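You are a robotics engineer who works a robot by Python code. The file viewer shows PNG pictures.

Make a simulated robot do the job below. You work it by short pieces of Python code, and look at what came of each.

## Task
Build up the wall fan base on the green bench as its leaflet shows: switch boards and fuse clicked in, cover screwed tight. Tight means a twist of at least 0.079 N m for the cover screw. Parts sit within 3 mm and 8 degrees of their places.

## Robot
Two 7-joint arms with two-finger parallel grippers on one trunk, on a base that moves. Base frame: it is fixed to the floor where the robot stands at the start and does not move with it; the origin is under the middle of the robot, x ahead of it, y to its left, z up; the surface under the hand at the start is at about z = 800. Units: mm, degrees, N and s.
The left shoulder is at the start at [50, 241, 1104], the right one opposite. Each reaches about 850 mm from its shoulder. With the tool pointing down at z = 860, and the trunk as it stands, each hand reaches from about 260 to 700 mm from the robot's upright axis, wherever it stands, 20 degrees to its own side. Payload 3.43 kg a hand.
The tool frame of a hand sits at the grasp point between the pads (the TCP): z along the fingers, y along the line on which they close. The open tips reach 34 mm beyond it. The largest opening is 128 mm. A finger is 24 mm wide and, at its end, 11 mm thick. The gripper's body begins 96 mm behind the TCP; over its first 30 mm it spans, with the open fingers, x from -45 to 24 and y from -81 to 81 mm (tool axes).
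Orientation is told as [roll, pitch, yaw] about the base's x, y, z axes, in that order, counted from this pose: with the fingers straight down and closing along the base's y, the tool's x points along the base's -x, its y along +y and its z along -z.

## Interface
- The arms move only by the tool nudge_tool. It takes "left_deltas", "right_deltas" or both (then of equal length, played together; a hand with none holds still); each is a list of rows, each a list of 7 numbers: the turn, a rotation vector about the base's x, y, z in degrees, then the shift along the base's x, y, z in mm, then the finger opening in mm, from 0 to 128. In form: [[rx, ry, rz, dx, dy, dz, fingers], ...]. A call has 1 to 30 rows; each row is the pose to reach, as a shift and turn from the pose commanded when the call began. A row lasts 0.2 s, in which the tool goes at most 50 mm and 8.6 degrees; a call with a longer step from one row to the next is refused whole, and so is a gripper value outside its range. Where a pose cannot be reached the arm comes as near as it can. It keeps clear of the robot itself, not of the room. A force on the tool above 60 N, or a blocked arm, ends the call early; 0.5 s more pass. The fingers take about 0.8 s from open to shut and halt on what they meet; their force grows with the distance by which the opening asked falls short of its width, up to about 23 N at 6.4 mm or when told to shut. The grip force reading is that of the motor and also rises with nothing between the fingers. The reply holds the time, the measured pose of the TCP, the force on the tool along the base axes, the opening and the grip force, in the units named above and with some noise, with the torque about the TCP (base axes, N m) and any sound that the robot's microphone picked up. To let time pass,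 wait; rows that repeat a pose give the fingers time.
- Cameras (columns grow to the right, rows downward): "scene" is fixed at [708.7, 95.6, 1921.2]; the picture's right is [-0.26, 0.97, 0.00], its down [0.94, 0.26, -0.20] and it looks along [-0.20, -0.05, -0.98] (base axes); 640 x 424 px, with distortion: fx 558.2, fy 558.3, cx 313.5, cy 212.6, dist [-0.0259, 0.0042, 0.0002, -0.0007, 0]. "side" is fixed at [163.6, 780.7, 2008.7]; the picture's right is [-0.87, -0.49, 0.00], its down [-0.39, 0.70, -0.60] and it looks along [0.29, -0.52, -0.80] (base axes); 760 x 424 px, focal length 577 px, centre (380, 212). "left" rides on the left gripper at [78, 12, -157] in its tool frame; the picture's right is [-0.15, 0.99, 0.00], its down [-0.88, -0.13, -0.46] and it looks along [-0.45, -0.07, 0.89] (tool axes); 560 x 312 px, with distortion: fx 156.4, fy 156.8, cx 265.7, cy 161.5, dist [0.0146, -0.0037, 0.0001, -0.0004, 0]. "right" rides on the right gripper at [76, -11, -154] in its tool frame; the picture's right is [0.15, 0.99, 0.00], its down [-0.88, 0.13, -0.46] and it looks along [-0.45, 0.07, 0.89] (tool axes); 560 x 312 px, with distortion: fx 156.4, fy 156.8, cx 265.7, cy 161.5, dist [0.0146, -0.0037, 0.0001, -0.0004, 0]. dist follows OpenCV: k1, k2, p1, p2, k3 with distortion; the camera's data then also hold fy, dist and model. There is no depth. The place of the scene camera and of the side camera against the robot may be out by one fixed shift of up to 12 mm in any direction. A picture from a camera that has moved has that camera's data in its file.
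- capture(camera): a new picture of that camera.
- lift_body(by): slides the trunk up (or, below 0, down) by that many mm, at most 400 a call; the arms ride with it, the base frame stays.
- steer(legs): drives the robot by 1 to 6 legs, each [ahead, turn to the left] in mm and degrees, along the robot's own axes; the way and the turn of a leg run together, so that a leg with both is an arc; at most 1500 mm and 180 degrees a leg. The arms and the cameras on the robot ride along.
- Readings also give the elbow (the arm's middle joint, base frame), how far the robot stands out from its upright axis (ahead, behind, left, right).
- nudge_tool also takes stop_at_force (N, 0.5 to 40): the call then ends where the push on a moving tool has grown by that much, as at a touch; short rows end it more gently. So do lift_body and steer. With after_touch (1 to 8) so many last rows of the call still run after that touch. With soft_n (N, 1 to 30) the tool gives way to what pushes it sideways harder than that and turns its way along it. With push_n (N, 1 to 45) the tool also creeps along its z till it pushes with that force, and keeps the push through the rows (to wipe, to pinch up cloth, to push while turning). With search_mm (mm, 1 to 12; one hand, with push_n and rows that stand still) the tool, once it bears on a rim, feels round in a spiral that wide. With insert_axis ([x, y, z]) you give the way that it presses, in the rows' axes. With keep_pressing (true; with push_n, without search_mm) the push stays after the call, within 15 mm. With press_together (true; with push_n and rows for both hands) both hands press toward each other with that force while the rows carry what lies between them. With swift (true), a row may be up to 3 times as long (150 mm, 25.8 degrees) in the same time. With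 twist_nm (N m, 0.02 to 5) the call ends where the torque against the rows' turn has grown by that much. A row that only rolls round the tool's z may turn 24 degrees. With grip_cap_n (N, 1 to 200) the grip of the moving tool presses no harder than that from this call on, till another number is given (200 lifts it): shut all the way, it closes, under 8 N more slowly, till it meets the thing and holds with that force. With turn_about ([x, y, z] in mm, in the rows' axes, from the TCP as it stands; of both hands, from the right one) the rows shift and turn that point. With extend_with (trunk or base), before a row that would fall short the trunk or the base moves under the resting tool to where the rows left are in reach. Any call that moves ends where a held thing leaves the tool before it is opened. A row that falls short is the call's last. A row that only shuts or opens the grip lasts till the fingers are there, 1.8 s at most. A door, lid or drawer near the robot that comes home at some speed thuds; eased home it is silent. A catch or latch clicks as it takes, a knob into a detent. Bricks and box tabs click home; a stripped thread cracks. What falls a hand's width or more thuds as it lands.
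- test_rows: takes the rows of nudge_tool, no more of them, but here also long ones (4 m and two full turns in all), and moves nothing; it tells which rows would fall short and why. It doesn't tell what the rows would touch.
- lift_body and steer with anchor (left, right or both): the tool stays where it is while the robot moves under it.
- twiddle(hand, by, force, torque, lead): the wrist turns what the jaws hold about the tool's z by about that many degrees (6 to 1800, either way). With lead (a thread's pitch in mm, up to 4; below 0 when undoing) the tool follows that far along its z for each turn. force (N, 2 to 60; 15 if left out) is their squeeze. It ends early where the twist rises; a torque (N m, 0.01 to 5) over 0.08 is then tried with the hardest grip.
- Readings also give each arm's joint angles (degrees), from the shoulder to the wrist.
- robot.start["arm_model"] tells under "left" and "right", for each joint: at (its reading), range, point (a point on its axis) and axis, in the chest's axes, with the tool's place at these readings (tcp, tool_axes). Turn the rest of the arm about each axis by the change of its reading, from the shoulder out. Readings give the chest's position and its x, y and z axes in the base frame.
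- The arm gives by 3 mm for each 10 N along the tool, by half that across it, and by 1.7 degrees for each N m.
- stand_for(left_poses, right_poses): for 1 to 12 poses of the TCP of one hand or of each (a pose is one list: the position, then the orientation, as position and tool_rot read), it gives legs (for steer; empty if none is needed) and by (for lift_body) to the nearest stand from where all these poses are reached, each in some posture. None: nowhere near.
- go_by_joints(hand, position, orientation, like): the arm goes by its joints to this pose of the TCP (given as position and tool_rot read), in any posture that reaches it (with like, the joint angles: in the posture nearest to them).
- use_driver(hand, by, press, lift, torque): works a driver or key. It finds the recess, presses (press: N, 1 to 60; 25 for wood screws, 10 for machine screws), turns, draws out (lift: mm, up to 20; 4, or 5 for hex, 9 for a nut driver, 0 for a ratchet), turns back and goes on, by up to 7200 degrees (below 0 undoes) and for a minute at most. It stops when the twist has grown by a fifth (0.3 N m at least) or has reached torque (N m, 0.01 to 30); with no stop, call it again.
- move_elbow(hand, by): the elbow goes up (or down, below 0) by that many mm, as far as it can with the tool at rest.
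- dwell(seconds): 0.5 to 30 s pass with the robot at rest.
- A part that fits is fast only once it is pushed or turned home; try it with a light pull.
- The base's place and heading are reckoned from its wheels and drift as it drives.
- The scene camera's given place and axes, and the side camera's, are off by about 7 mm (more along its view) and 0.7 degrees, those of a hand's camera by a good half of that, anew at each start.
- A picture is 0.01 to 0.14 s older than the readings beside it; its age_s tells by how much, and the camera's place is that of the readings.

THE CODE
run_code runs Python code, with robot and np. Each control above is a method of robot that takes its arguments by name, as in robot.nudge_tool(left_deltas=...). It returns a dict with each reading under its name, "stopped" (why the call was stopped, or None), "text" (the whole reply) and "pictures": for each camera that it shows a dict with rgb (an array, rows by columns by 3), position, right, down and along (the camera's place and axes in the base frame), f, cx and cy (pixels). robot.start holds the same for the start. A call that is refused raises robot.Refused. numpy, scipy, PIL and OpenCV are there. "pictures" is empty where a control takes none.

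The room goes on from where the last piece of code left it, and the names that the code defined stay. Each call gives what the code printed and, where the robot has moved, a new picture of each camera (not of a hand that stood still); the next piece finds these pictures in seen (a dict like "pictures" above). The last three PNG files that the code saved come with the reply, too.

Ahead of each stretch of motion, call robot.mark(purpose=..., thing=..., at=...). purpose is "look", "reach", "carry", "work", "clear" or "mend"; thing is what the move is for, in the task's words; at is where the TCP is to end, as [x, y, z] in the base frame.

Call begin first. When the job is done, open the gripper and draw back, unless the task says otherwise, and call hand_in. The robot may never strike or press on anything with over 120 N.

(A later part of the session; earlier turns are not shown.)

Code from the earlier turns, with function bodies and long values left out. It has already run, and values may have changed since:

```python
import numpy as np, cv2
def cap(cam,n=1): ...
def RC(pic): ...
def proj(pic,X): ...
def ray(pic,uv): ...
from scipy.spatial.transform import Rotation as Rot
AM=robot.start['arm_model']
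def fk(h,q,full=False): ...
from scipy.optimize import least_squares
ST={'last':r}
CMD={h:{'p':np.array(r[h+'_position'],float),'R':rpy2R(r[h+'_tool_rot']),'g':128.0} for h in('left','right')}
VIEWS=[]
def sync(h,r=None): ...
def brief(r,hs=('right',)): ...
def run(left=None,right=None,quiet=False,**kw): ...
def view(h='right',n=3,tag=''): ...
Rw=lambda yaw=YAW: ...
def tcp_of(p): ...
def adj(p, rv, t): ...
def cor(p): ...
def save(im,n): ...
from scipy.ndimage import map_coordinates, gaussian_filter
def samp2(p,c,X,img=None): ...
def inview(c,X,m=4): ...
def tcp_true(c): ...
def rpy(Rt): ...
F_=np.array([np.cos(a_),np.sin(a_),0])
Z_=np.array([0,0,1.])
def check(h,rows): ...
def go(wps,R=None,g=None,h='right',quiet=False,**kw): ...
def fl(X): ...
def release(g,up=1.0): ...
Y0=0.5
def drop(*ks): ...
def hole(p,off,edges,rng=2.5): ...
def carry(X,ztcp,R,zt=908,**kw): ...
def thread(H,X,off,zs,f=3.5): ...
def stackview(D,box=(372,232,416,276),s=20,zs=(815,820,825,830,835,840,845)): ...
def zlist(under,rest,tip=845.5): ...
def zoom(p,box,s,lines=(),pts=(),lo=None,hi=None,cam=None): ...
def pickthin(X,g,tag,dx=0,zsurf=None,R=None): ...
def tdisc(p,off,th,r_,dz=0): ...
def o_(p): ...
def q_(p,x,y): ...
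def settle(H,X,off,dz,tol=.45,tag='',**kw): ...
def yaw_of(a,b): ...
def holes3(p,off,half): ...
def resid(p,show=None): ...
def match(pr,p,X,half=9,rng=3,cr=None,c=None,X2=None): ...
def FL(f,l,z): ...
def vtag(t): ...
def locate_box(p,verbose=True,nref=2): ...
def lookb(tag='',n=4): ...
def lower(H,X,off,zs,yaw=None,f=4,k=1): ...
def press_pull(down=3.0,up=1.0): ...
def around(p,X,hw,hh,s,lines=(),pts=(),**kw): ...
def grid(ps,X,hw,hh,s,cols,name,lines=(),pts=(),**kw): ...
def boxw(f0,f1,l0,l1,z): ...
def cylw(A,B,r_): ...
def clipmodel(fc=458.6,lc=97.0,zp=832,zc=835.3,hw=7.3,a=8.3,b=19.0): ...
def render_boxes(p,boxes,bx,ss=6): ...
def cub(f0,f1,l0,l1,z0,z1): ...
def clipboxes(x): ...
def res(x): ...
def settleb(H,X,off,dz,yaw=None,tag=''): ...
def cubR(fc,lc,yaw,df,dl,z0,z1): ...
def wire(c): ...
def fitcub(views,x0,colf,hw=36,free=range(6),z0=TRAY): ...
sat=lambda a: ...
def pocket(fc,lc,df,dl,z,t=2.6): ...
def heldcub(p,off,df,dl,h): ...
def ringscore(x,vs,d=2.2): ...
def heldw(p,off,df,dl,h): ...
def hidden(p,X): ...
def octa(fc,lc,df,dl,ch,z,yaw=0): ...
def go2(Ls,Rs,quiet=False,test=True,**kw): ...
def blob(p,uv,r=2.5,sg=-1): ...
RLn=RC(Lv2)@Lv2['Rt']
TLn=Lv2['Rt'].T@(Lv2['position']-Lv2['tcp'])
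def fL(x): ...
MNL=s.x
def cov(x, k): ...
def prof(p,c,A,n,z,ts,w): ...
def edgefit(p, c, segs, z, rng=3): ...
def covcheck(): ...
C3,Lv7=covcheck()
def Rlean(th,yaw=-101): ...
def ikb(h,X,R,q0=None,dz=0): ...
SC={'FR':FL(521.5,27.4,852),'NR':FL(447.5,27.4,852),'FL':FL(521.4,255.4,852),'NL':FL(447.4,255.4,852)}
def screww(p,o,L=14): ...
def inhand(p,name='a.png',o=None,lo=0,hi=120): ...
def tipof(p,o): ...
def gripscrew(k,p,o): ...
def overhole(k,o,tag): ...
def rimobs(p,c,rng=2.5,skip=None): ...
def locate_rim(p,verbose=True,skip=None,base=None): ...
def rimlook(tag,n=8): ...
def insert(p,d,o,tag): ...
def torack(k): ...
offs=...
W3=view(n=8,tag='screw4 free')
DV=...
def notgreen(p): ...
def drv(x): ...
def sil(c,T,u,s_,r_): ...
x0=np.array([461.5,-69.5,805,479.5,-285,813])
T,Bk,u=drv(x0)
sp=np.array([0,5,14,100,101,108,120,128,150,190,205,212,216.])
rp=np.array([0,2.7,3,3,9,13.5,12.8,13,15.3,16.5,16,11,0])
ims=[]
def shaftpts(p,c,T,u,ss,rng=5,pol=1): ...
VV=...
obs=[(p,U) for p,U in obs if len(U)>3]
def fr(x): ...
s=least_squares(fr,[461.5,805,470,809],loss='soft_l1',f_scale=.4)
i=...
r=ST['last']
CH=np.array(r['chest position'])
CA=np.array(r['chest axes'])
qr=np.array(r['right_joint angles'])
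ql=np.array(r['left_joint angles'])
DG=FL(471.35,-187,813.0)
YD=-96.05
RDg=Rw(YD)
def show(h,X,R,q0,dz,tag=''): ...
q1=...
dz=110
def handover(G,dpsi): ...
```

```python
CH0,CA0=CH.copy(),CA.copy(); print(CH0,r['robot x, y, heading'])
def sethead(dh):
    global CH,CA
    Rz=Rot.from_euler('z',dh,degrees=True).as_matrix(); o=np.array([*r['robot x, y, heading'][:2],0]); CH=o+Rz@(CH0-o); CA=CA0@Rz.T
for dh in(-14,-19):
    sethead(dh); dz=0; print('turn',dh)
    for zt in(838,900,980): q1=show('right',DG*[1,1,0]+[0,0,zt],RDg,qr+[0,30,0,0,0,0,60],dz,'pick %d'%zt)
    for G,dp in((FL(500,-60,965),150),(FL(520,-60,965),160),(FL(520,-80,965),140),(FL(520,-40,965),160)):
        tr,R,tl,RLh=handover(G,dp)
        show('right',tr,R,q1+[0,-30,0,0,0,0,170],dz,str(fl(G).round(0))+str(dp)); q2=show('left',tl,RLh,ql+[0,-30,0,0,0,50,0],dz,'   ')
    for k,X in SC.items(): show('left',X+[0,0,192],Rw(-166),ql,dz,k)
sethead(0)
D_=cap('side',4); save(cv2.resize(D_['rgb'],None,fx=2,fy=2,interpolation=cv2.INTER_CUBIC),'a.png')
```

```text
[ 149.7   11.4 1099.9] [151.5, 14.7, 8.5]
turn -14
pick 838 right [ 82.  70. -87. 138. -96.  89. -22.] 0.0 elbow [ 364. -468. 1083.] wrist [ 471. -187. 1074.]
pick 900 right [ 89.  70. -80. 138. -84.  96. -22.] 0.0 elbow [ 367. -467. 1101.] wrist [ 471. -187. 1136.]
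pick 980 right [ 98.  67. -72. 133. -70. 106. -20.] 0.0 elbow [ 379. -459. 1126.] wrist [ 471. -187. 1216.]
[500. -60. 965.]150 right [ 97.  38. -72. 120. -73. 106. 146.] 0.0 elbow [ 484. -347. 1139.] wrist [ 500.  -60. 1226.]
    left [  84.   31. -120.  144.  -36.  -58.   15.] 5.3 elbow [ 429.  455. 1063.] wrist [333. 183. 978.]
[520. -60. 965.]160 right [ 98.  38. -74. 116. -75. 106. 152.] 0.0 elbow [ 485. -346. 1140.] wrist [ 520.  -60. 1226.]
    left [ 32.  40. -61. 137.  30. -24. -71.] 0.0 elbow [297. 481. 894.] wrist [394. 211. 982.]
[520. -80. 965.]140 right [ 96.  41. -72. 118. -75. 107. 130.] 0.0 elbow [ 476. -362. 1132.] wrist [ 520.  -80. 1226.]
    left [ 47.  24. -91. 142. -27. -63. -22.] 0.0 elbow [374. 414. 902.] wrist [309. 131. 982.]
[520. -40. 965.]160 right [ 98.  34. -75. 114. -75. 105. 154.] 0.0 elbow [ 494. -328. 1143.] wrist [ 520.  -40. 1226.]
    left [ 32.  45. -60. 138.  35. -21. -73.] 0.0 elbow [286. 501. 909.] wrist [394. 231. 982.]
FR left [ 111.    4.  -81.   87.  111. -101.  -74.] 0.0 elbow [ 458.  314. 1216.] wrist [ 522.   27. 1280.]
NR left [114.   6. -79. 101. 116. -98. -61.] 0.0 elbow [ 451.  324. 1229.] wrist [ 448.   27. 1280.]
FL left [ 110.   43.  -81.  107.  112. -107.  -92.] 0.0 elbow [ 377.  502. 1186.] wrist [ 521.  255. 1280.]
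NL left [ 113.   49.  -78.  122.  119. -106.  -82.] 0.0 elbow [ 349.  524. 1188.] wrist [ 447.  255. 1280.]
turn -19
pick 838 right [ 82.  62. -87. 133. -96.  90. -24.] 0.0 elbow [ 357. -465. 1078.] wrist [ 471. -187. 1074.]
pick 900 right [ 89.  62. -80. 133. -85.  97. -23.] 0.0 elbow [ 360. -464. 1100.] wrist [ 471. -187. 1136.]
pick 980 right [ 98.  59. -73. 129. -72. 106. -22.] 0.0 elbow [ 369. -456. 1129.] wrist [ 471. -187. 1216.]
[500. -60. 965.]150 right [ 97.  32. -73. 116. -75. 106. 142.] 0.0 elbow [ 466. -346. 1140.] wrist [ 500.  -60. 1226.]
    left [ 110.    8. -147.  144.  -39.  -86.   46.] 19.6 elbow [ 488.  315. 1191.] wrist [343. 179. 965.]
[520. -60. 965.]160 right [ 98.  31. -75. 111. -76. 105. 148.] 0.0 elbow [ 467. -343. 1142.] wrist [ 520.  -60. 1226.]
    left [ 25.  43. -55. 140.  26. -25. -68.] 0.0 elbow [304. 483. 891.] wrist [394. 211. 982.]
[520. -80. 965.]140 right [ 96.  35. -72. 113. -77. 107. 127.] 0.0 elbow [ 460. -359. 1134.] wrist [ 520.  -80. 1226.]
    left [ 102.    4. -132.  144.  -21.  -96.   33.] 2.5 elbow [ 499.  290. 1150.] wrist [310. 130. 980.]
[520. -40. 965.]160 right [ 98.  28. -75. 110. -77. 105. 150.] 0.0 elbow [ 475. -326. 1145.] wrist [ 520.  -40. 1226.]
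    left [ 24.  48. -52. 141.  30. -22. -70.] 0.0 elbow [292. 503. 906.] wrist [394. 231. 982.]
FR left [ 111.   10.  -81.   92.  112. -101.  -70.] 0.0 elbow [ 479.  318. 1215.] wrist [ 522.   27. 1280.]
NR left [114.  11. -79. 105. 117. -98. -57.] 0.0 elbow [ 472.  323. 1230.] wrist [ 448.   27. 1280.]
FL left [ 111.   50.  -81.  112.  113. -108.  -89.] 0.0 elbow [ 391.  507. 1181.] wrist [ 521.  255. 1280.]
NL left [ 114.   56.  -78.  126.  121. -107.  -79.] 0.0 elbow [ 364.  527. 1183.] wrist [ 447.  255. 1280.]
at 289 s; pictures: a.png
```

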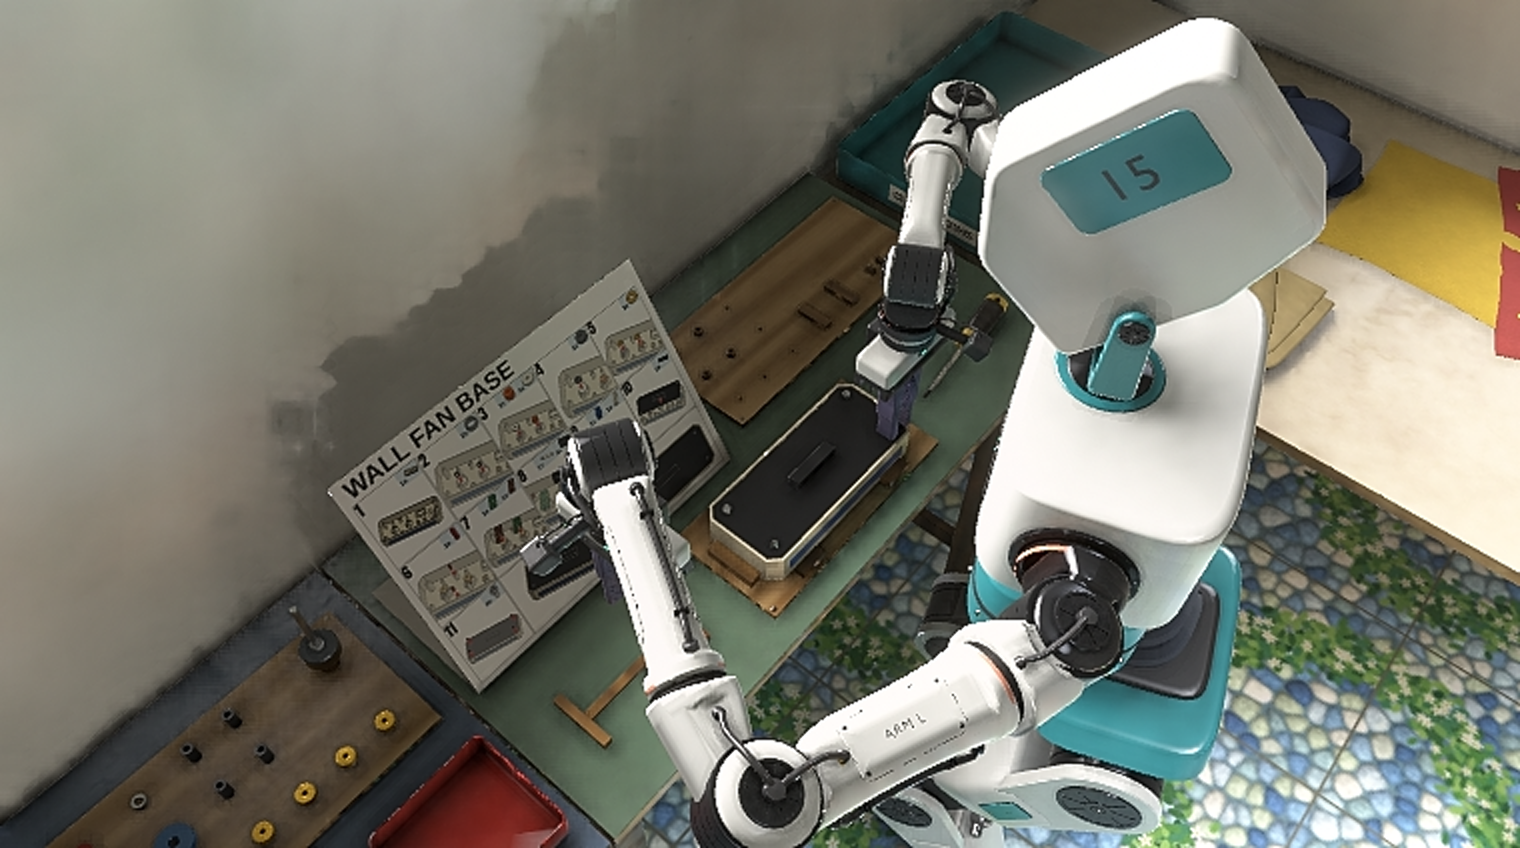

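```python
sethead(-14); dz=0
def hov(G,dpsi,tilt,sgn=1,back=63):
    R0=Rw(YD-dpsi); R=R0@Rot.from_euler('y',-tilt,degrees=True).as_matrix()
    tr=G-R@[0,Y0,25.1]; a=np.radians(3.2); z=R[:,0]*np.cos(a)+R[:,2]*np.sin(a); x=sgn*R[:,1]
    return tr,R,G-z*back,np.c_[x,np.cross(z,x),z]
tr,R,tl,RLh=hov(FL(500,0,1000),150,45); print(fl(R[:,0]),fl(R[:,2]),fl(RLh[:,0]))
qp,_=ikb('right',DG*[1,1,0]+[0,0,900],RDg,qr+[0,30,0,0,0,0,60])
lo_,hi_=np.array(AM['left']['range']).T
def track(h,X0,R0,X1,rv,q,n=5):
    mm=99
    for t in np.linspace(0,1,n+1)[1:]:
        q,e=ikb(h,X0+(X1-X0)*t,rv(t),q); mm=min(mm,np.minimum(q-lo_,hi_-q).min()-e*3)
    return q,mm
qlF,_=ikb('left',SC['FR']+[0,0,192],Rw(-166),ql)
for G in(FL(500,0,1000),FL(520,20,1020)):
  for dp in(130,150,165):
    for tilt in(45,65,87):
        tr,R,tl,RLh=hov(G,dp,tilt)
        q,m=track('right',DG*[1,1,0]+[0,0,900],RDg,tr,lambda t:Rw(YD-dp*t)@Rot.from_euler('y',-tilt*t,degrees=True).as_matrix(),qp)
        if RLh[:,0]@F_<0: RLh=RLh*[-1,-1,1]
        q2,e=ikb('left',tl,RLh,qlF)
        print(fl(G).round(0),dp,tilt,'R',q.round(0),round(m),'L',q2.round(0),round(e,1))
sethead(0)
```

```text
[ 0.40507416 -0.57958168 -0.70710678] [-0.40507416  0.57958168 -0.70710678] [-0.81965227 -0.57286137  0.        ]
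[ 500.   -0. 1000.] 130 45 R [101.  39. -90.  92. -37.  92.  98.] 5 L [102.  17. -69. 136.  75. -91. -11.] 0.0
[ 500.   -0. 1000.] 130 65 R [ 93.  39. -93.  83. -22.  94.  87.] 0 L [115.  13. -77. 113. 100. -87. -26.] 0.0
[ 500.   -0. 1000.] 130 87 R [  95.   34. -116.   75.    4.  100.   68.] 0 L [117.  -0. -83.  84. 117. -99. -42.] 0.0
[ 500.   -0. 1000.] 150 45 R [102.  50. -89. 105. -40.  77. 114.] 7 L [ 97.  30. -67. 134.  83. -76. -42.] 0.0
[ 500.   -0. 1000.] 150 65 R [ 93.  54. -92. 101. -24.  75.  97.] 3 L [110.  17. -74. 112. 102. -85. -51.] 0.0
[ 500.   -0. 1000.] 150 87 R [  86.   54. -100.   95.   -4.   78.   77.] 0 L [ 115.   -0.  -80.   84.  115. -101.  -61.] 0.0
[ 500.   -0. 1000.] 165 45 R [103.  58. -90. 116. -45.  67. 129.] 8 L [ 94.  35. -67. 128.  94. -69. -68.] 0.0
[ 500.   -0. 1000.] 165 65 R [ 93.  65. -92. 114. -28.  60. 106.] 4 L [106.  19. -72. 109. 105. -85. -70.] 0.0
[ 500.   -0. 1000.] 165 87 R [ 80.  66. -94. 109.  -6.  60.  79.] 0 L [ 114.   -1.  -79.   84.  113. -102.  -75.] 0.0
[ 520.   20. 1020.] 130 45 R [102.  33. -89.  84. -35.  95.  97.] 4 L [104.  23. -68. 133.  79. -88. -18.] 0.0
[ 520.   20. 1020.] 130 65 R [ 97.  33. -96.  76. -19.  96.  86.] 0 L [116.  16. -76. 110. 102. -88. -32.] 0.0
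[ 520.   20. 1020.] 130 87 R [ 107.   22. -137.   69.   21.  105.   59.] -21 L [ 118.    2.  -82.   81.  117. -102.  -47.] 0.0
[ 520.   20. 1020.] 150 45 R [104.  45. -89.  99. -38.  79. 114.] 6 L [ 99.  35. -66. 130.  88. -74. -49.] 0.0
[ 520.   20. 1020.] 150 65 R [ 94.  49. -91.  95. -23.  76.  99.] 2 L [111.  20. -73. 109. 105. -87. -56.] 0.0
[ 520.   20. 1020.] 150 87 R [  92.   48. -105.   90.    1.   78.   77.] 0 L [ 116.    2.  -80.   81.  115. -104.  -66.] 0.0
[ 520.   20. 1020.] 165 45 R [106.  52. -90. 110. -43.  68. 129.] 7 L [ 95.  38. -65. 123.  99. -70. -75.] 0.0
[ 520.   20. 1020.] 165 65 R [ 95.  60. -91. 109. -27.  60. 109.] 4 L [107.  21. -71. 105. 107. -88. -75.] 0.0
[ 520.   20. 1020.] 165 87 R [ 83.  61. -93. 106.  -5.  59.  82.] 0 L [ 115.    1.  -78.   81.  113. -105.  -80.] 0.0
at 289 s; pictures: none, as the robot has not moved
```

```python
robot.mark(purpose='clear',thing='cover screw',at=(CMD['right']['p']+[0,0,30]).round(1).tolist())
go([CMD['right']['p']+[0,0,30]],g=30,gspan=(.4,1),quiet=True)
robot.mark(purpose='reach',thing='screwdriver',at=(DG+[0,0,25]).round(1).tolist())
r=robot.steer(legs=[[0,-14]]); ST['last']=r; brief(r,('left','right')); print(r['robot x, y, heading'],r['chest position'])
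sync('left'); sync('right')
P0=rimlook('after turn')
```

```text
t=291.4 stopped=None
 left p=[616.1, 247.3, 983.7] rot=[0.1, 0.2, -115.0] F=[0.4, -0.8, 0.6] T=[-0.04, -0.01, 0.02] open=45.1 grip=0.0 q=[107, 56, -90, 103, 102, -102, -61]
 right p=[416.0, -127.6, 918.9] rot=[-0.3, 0.3, -25.2] F=[0.5, -0.2, -0.6] T=[0.03, -0.03, 0.02] open=29.9 grip=0.1 q=[91, 36, -78, 135, -80, 98, -61]
[152.7, 12.3, -5.7] [149.6, 11.7, 1099.9]
locR [433.97 -47.2  919.79] [ -0.18   0.45 -24.86] c-1-1i:3/-0.39 c-11o:3/-0.38 c11o:3/0.21 f-1i:17/0.11 f1o:15/0.10 l-1i:2/-0.14 l1o:10/-0.04 | read [431.5 -46.9 920.4]
at 291 s; pictures: scene, right, left, side
```

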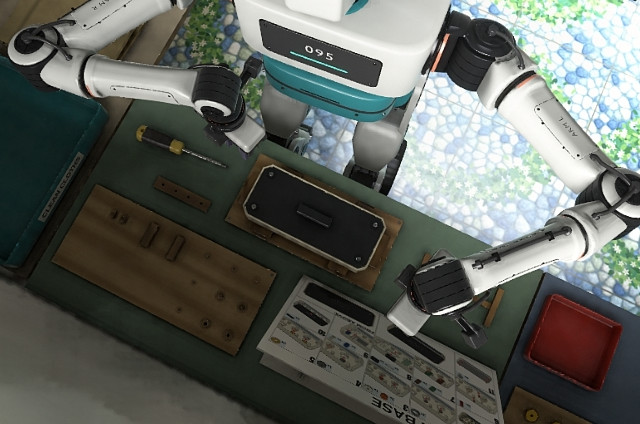

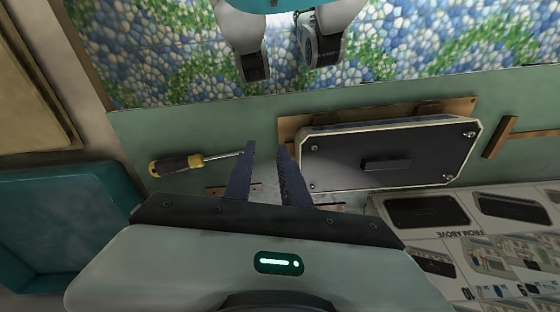

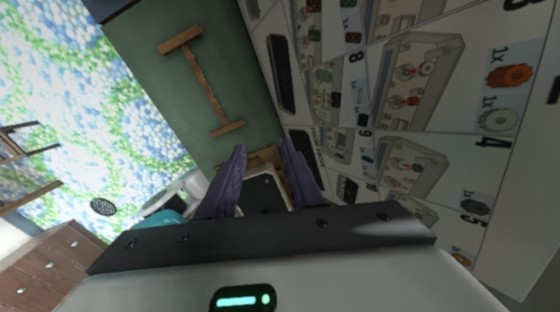

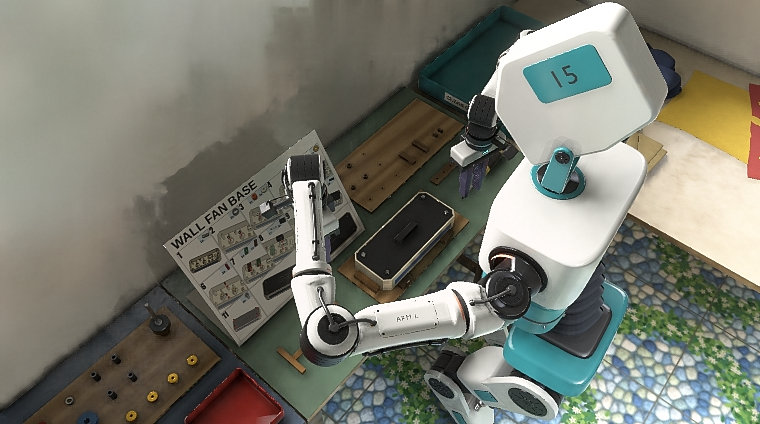

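```python
CMD['right']['R']=Rw(-25.2); CMD['left']['R']=Rw(-115.2)
CMD['right']['p']=(P0['t']+tcp_of(P0)[0])/2
tgt=DG-RDg@[0,Y0,0]
go([[tgt[0],tgt[1],900],[tgt[0],tgt[1],868]],RDg,44,w=44,rspan=(0,.8),blend=20)
D1=view(n=10,tag='driver hover'); D1['cam']=cor(D1); D1['t'],D1['R']=tcp_true(D1['cam']); print(fl(D1['t']),rpy(D1['R']))
T=FL(461.13,-69.3,805.65); u=FL(8.68,-100,6.3); u/=np.linalg.norm(u)
sp=np.array([0,5,14,101,102,109,120,128,150,190,200,207,211.]); rp=np.array([0,2.7,3,3,9,13.5,12.8,13,15.3,16.5,16,11,0])
save(zoom(D1,(190,20,350,215),5,lines=sil(D1['cam'],T,u,sp,rp)),'a.png')
```

```text
rows 16 leaflet clearance 187.4
t=294.8 stopped=None
 right p=[425.2, -273.3, 868.5] rot=[-0.3, 0.5, -96.0] F=[-0.2, 0.9, -0.2] T=[0.01, -0.03, 0.01] open=44.3 grip=0.1 q=[86, 70, -84, 138, -89, 92, -22]
 | right joints allow a turn about the tool's z of: [190.0, -150.0]
[ 467.78199228 -186.04684539  868.14755   ] [ -0.2693899    0.45689289 -95.98091426]
at 295 s; pictures: scene, right, side, a.png
```

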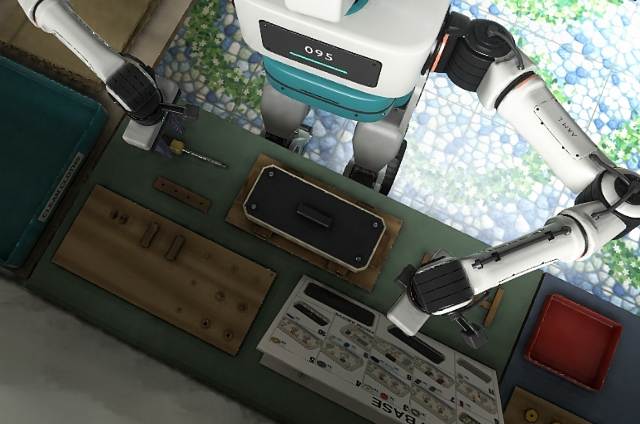

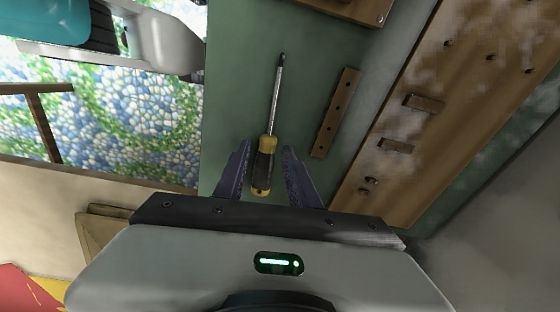

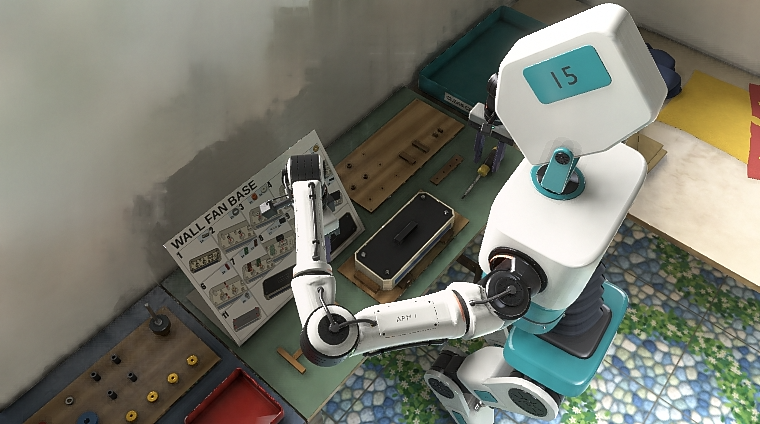

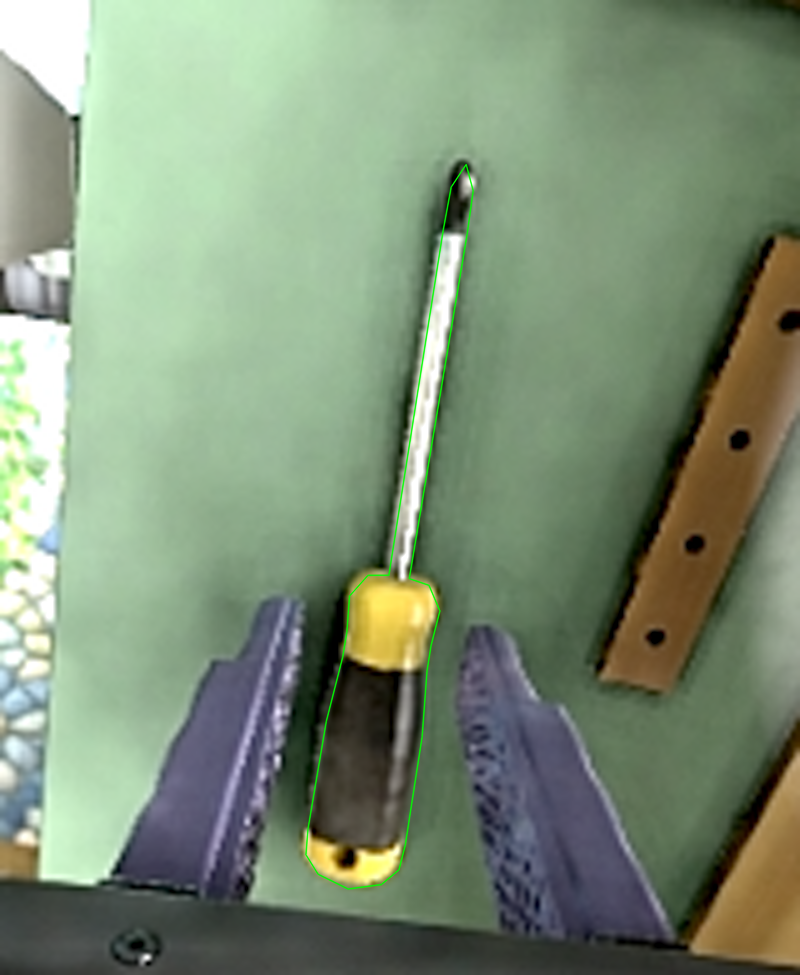

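```python
SG=120.5; DG=T+u*SG; print(fl(DG))
d=DG-0.6*F_-D1['R']@[0,Y0,25]-D1['t']; print(fl(d))
r=run(right=[[0,0,0,d[0]*a,d[1]*a,d[2]*b,38] for a,b in((.6,.17),(1,.34),(1,.51),(1,.68),(1,.83),(1,.93),(1,1))],stop_at_force=4)
if not r['stopped']: r=run(right=[[0,0,0,0,0,0,0]]*2)
D2=view(n=10,tag='driver grip'); D2['cam']=cor(D2); D2['t'],D2['R']=tcp_true(D2['cam']); print(fl(D2['t']),rpy(D2['R']))
save(zoom(D2,(190,10,350,215),5,lines=sil(D2['cam'],T,u,sp,rp)),'a.png')
```

```text
[ 471.52975559 -189.11285246  813.1982097 ]
[  2.78422093  -3.29807391 -29.94806069]
t=296.6 stopped=None
 right p=[428.0, -277.4, 838.3] rot=[-0.3, 0.5, -96.0] F=[0.0, 0.3, -0.2] T=[-0.02, 0.01, 0.02] open=38.1 grip=0.2 q=[82, 71, -86, 137, -95, 89, -24]
 | right joints allow a turn about the tool's z of: [190.0, -140.0]
t=297.6 stopped=None
 right p=[427.8, -277.5, 838.3] rot=[-0.4, 0.4, -96.0] F=[0.6, -0.5, -0.1] T=[-0.01, 0.04, 0.0] open=27.5 grip=23.6 q=[82, 71, -86, 137, -95, 89, -24]
 | left_mean force: [0.19, 0.02, 0.0] | right_mean force: [-0.45, -0.22, -0.16] | right joints allow a turn about the tool's z of: [190.0, -140.0]
[ 472.2945428  -189.44906864  838.34766248] [ -0.31638879   0.52698731 -96.06680356]
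at 298 s; pictures: scene, right, side, a.png
```

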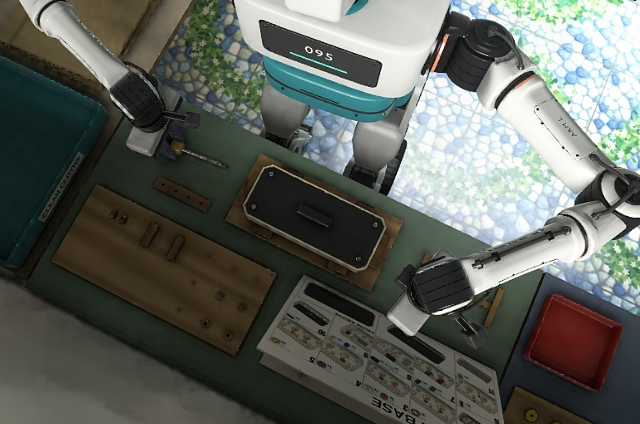

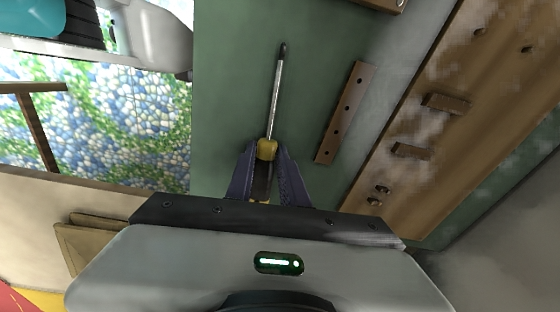

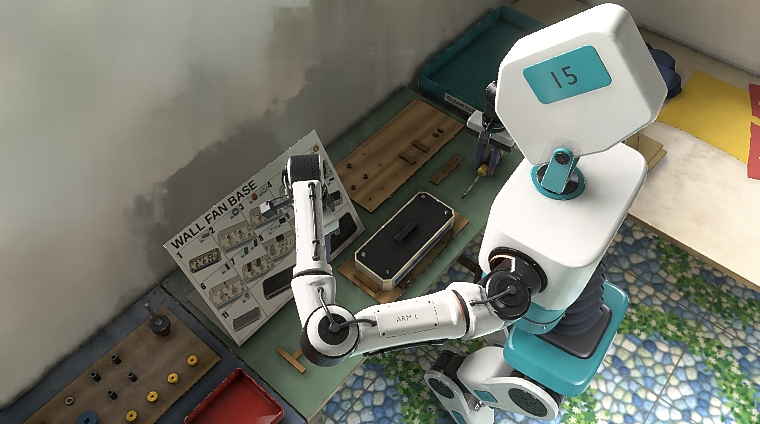

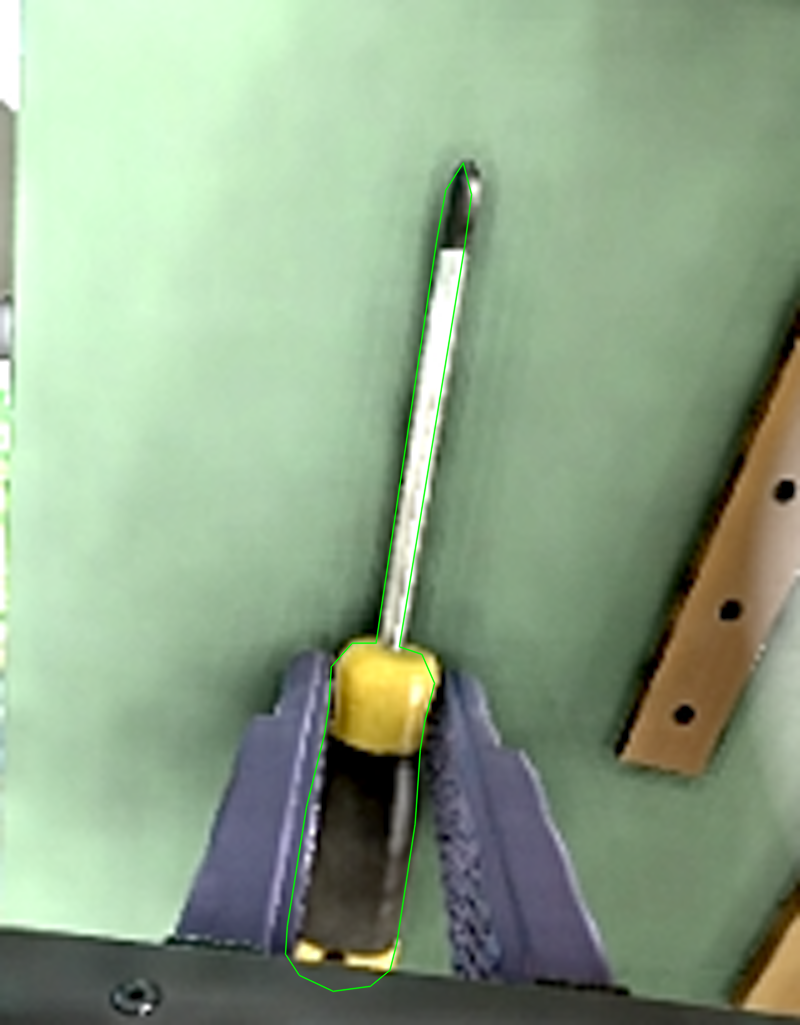

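```python
from scipy.spatial import cKDTree
from scipy.interpolate import PchipInterpolator
PICK=dict(p=np.array([427.8,-277.5,838.3]),R=RDg.copy())
CMD['right']['p']=PICK['p'].copy(); CMD['right']['R']=RDg.copy()
sm=lambda t,a=0,b=1:(lambda u:u*u*(3-2*u))(np.clip((t-a)/(b-a),0,1))
def hand_cloud(g):
    P=[[x,s*(g/2+y*k),z] for s in(1,-1) for x in(-12,0,12) for k in(0,.5,1) for z in np.arange(34,-97,-10) for y in[11.5 if z>-10 else 24]]
    P+=[[x,y,z] for x in(-24,0,24) for y in np.linspace(-81,81,12) for z in(-96,-110,-125,-150)]+[[-47,y,z] for y in(-18,0,18) for z in(-96,-110,-130)]
    P+=[[52*np.cos(a),52*np.sin(a),z] for a in np.linspace(0,6.28,16) for z in np.arange(-150,-311,-20)]+[[x,y,z] for x in(60,80,98) for y in(-35,-10,15,35) for z in(-138,-157,-178)]
    return np.array(P,float)
aD=np.radians(3.6); DIN=dict(g=np.array([0,Y0,25.1]),u=np.array([np.cos(aD),0,np.sin(aD)]))   # grip point and direction to the tip, right tool frame
def drv_cloud(G,ud):
    e1=np.cross(ud,[.3,.5,.8]); e1/=np.linalg.norm(e1); e2=np.cross(ud,e1)
    return np.array([G+ud*(SG-s_)+np.interp(s_,sp,rp)*(np.cos(a)*e1+np.sin(a)*e2) for s_ in np.arange(0,212,7) for a in np.linspace(0,6.28,8)])
def timed(fs,amax=7.9,dmax=46,n=None,ramp=3):
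    # fs: {hand: t->(p,R,g)}; equal-effort steps with soft ends
    ts=np.linspace(0,1,301); cost=np.zeros(300)
    for h,f in fs.items():
        S_=[f(t) for t in ts]
        c=[max(np.linalg.norm(b[0]-a[0])/dmax,np.degrees(Rot.from_matrix(b[1]@a[1].T).magnitude())/amax) for a,b in zip(S_,S_[1:])]; cost=np.maximum(cost,c)
    cum=np.r_[0,np.cumsum(cost+1e-6)]; n=n or int(np.ceil(cum[-1]+ramp))
    w=np.minimum(1,np.minimum(np.arange(1,n+1),np.arange(n,0,-1))/(ramp+1.)); tt=np.interp(np.cumsum(w)/w.sum()*cum[-1],cum,ts)
    out={}
    for h,f in fs.items():
        c=CMD[h]; out[h]=np.array([[*Rot.from_matrix(f(t)[1]@c['R'].T).as_rotvec(degrees=True),*(f(t)[0]-c['p']),f(t)[2]] for t in tt])
    return out,tt
G_H=FL(500,-10,1020); DPSI=165; TILT=90-3.6
RRh=Rw(YD-DPSI)@Rot.from_euler('y',-TILT,degrees=True).as_matrix(); print(fl(RRh@DIN['u']),fl(RRh[:,2]))
G0=PICK['p']+RDg@DIN['g']
def fR(t):
    R=Rw(YD-DPSI*np.interp(t,[0,.04,.12,.85,1],[0,0,.05,.93,1]))@Rot.from_euler('y',-TILT*np.interp(t,[0,.25,.4,1],[0,0,.1,1]),degrees=True).as_matrix()
    G=G0+(G_H-G0)*[sm(t,.08,.9),sm(t,.08,.9),np.interp(t,[0,.1,.3,.7,1],[0,.28,.6,.93,1])]
    return G-R@DIN['g'],R,0
xl=RRh[:,1]*np.sign(RRh[:,1]@F_); RLh=np.c_[xl,np.cross(-Z_,xl),-Z_]; YL=rpy(RLh)[2]; print(YL)
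PL0=CMD['left']['p'].copy(); PLpre=G_H+[0,0,150]
def fL(t):
    return PL0+(PLpre-PL0)*[sm(t,.4,1),sm(t,.4,1),sm(t,.3,.8)],Rw(-115.2+(YL+115.2)*sm(t,.35,.95)),45+7*sm(t,.4,.8)
rows,tt=timed({'right':fR,'left':fL}); print(len(tt),check('right',rows['right']),check('left',rows['left']))
out=[]
for t in tt:
    a,b=fR(t),fL(t); A=a[0]+hand_cloud(27)@a[1].T; Dc=drv_cloud(a[0]+a[1]@DIN['g'],a[1]@DIN['u']); B=b[0]+hand_cloud(b[2])@b[1].T
    kd=cKDTree(B); out.append((round(kd.query(A)[0].min()),round(kd.query(Dc)[0].min()),round(min(A[:,2].min(),Dc[:,2].min()))))
print(out)
if len(tt)<=30: print(robot.test_rows(left_deltas=rows['left'].tolist(),right_deltas=rows['right'].tolist())['text'])
```

```text
[-0.  0. -1.] [-0.3405267   0.93813587 -0.06279052]
-171.04999999999998
29 167.1 71.6
[(409, 449, 811), (407, 442, 833), (407, 432, 863), (406, 424, 876), (396, 418, 888), (386, 413, 901), (374, 410, 913), (361, 407, 922), (351, 408, 924), (344, 410, 926), (341, 411, 927), (320, 409, 924), (297, 401, 922), (277, 390, 919), (250, 365, 917), (223, 333, 915), (197, 293, 914), (179, 250, 913), (164, 207, 912), (149, 165, 911), (140, 128, 908), (128, 95, 904), (116, 69, 902), (108, 50, 900), (101, 39, 898), (94, 38, 898), (95, 35, 898), (99, 35, 899), (101, 35, 900)]
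every row is in reach
at 298 s; pictures: scene, side
```

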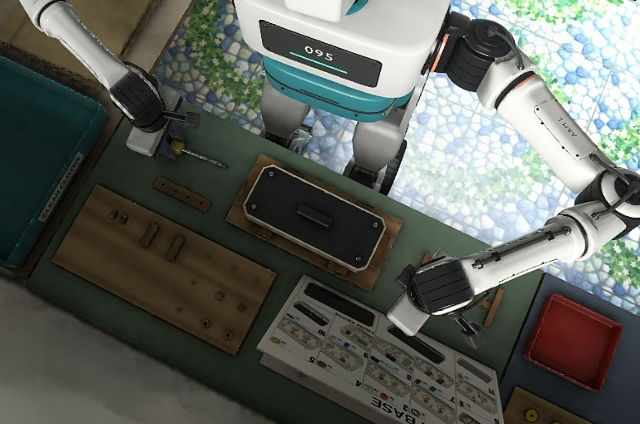

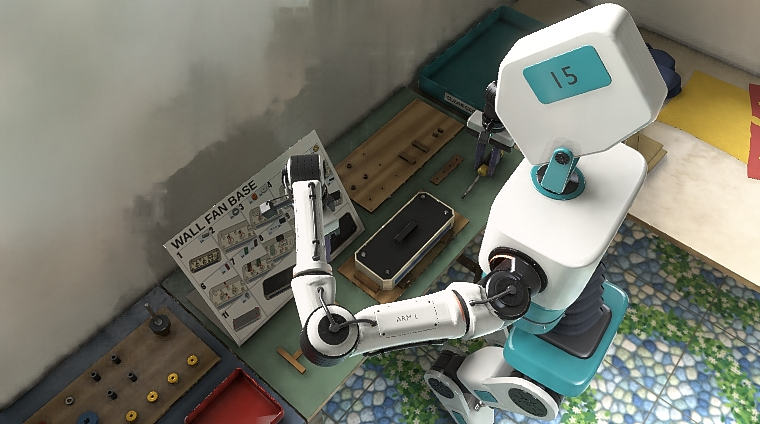

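```python
robot.mark(purpose='carry',thing='screwdriver',at=(G_H-RRh@DIN['g']).round(1).tolist())
r=run(left=rows['left'],right=rows['right'])
print(r['right_elbow'],r['left_elbow'],r['chest position'])
HR=view('right',n=10,tag='hand-over R'); HL=view('left',n=10,tag='hand-over L')
HR['cam']=cor(HR); HR['t'],HR['R']=tcp_true(HR['cam']); HL['cam']=adj(HL,MNL[:3],MNL[3:])
Gn=HR['t']+HR['R']@DIN['g']; un=HR['R']@DIN['u']; Tn=Gn+un*SG; print(fl(Gn),fl(un))
save(zoom(HR,(190,10,350,215),5,lines=sil(HR['cam'],Tn,-un,sp,rp)),'a.png')
save(zoom(HL,(200,90,330,210),8,lines=sil(HL['cam'],Tn,-un,sp,rp)),'b.png')
```

```text
t=303.8 stopped=None
 left p=[490.8, -108.3, 1170.2] rot=[-0.2, 0.1, -170.7] F=[-0.4, -0.3, -0.2] T=[-0.01, 0.04, 0.01] open=51.3 grip=0.1 q=[132, -6, -86, 64, 129, -107, -88]
 right p=[495.4, -129.4, 1022.7] rot=[0.1, -86.0, 98.5] F=[-0.3, -0.2, -1.1] T=[-0.01, 0.01, 0.01] open=27.5 grip=23.1 q=[82, 68, -92, 110, -7, 61, 84]
 | left joints allow a turn about the tool's z of: [90.0, -280.0] | right joints allow a turn about the tool's z of: [110.0, -310.0]
[282.4, -525.6, 1080.5] [443.4, 170.7, 1310.0] [148.5, 11.0, 1101.7]
[ 501.52036671   -8.82706617 1020.8477389 ] [ 0.0013304  -0.0060934  -0.99998055]
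at 304 s; pictures: scene, right, left, side, a.png, b.png
```

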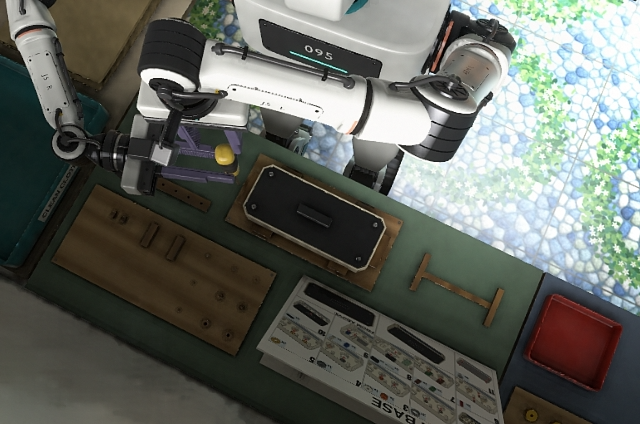

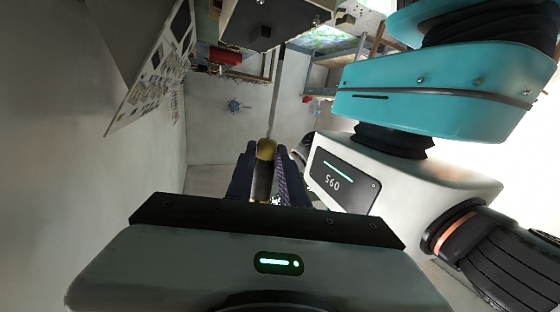

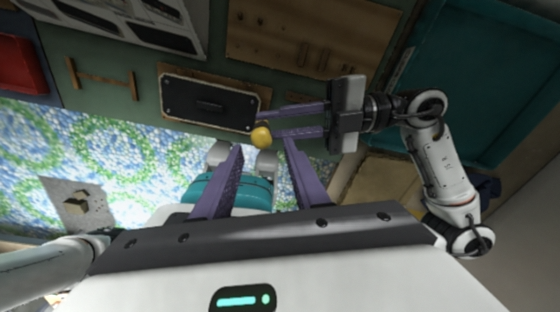

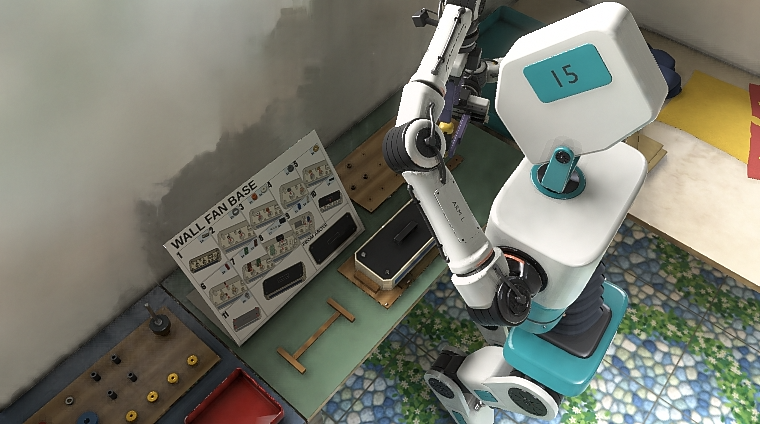

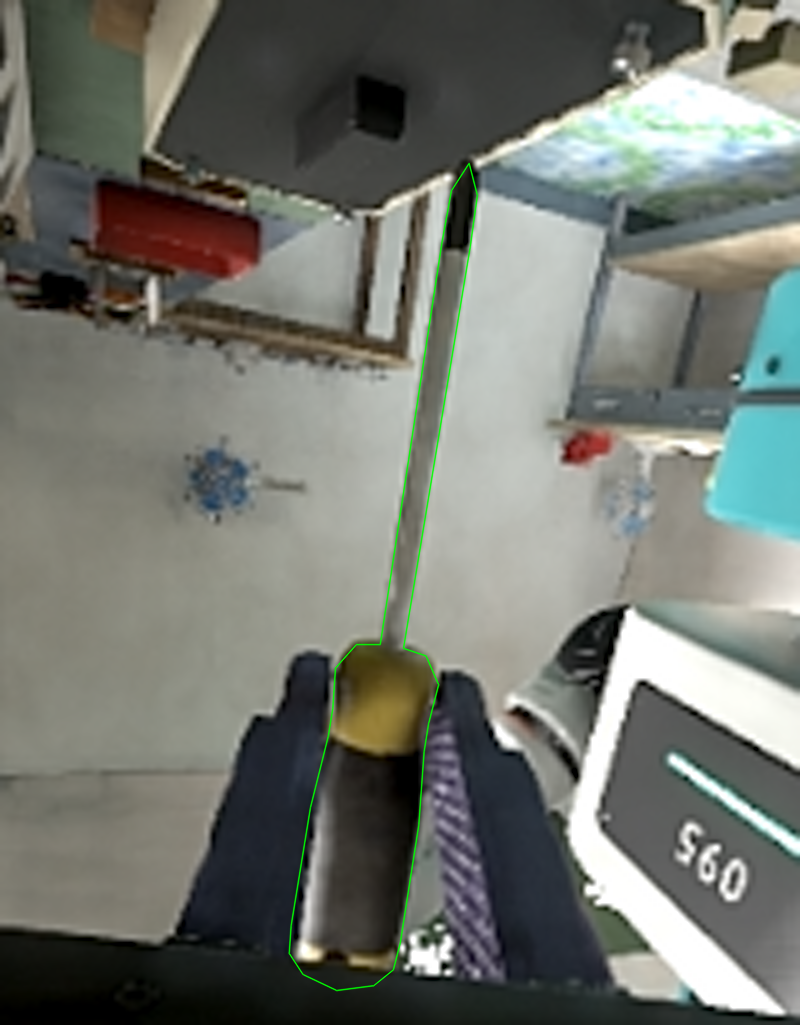

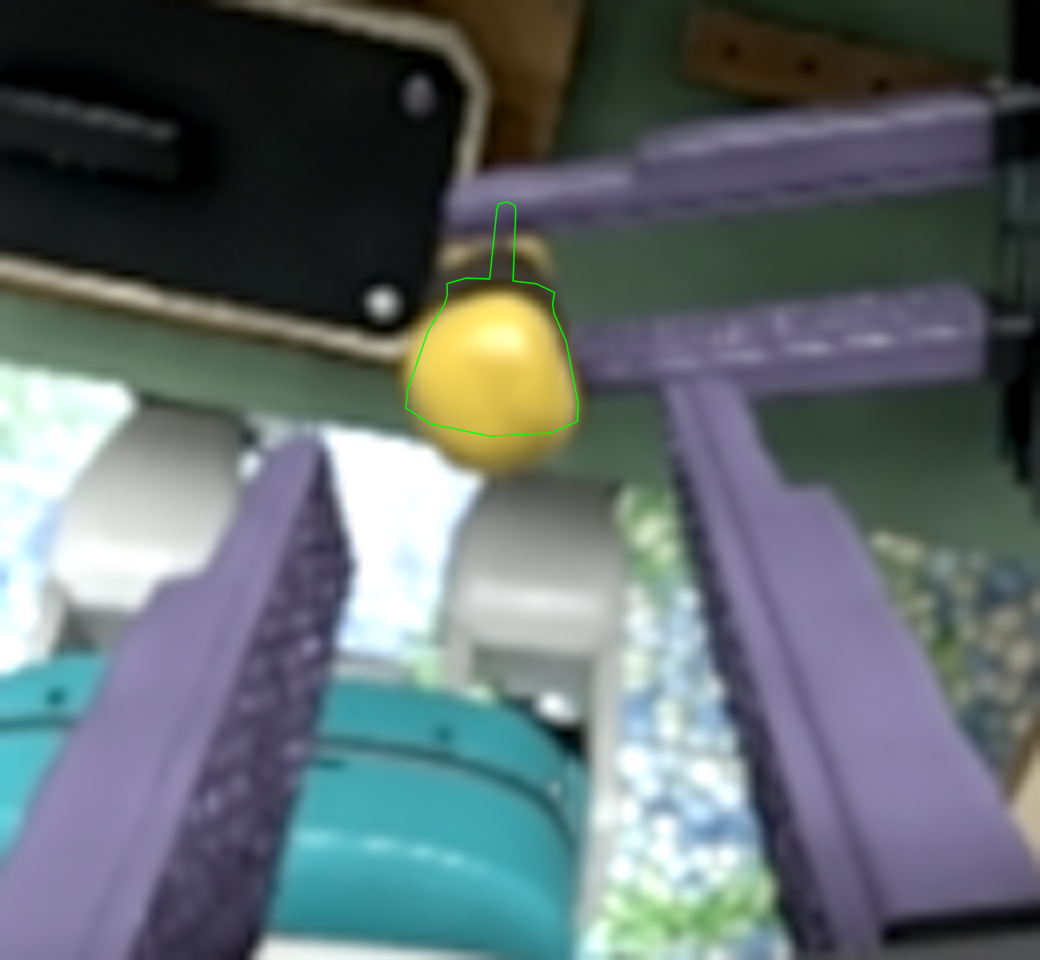

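```python
sync('left'); CMD['left']['p']=tcp_ofL=HL['tcp'].copy(); CMD['left']['R']=RLh.copy()
TL=Gn-un*63+FL(0.1,0.3,0)
robot.mark(purpose='reach',thing='screwdriver',at=TL.round(1).tolist())
go([TL+[0,0,55],TL],RLh,44,h='left',v=130,gspan=(.5,1))
def hviews(tag):
    a=view('right',n=10,tag=tag+' R'); b=view('left',n=10,tag=tag+' L')
    a['cam']=cor(a); a['t'],a['R']=tcp_true(a['cam']); b['cam']=adj(b,MNL[:3],MNL[3:]); b['R']=RC(b).T@RLn; b['t']=b['position']-b['R']@TLn
    return a,b
HR,HL=hviews('around')
Gn=HR['t']+HR['R']@DIN['g']; un=HR['R']@DIN['u']; Tn=Gn+un*SG; print(fl(Gn),fl(un),fl(HL['t']),fl(HL['R'][:,2]), HL['R'].T@(Gn-un*63-HL['t']))
def lfing(b,sg): return (np.array([b['t']+b['R']@[x,sg*(b['open']/2+11.3),z] for x,z in[(-12,-10),(-12,34.6),(12,34.6),(12,-10)]]),(255,255,0))
save(zoom(HR,(230,125,305,210),12,lines=sil(HR['cam'],Tn,-un,sp,rp)+[lfing(HL,1)],lo=0,hi=140),'a.png')
save(zoom(HL,(200,90,330,210),8,lines=sil(HL['cam'],Tn,-un,sp,rp)),'b.png')
```

```text
rows 5 leaflet clearance 200.8
t=305.1 stopped=None
 left p=[491.1, -102.2, 1083.8] rot=[-0.2, 0.1, -170.8] F=[0.0, 0.6, 0.4] T=[-0.01, 0.0, -0.03] open=44.4 grip=0.0 q=[126, -1, -89, 80, 125, -96, -81]
 | left joints allow a turn about the tool's z of: [100.0, -270.0]
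[ 501.6332397    -8.78819815 1020.63035429] [ 0.00153603 -0.00728703 -0.99997227] [ 500.30383171   -6.82357754 1083.42555221] [-0.00070179  0.00112494 -0.99999912] [ 0.63786735  1.83796602 -0.20561357]
at 305 s; pictures: scene, left, side, a.png, b.png
```

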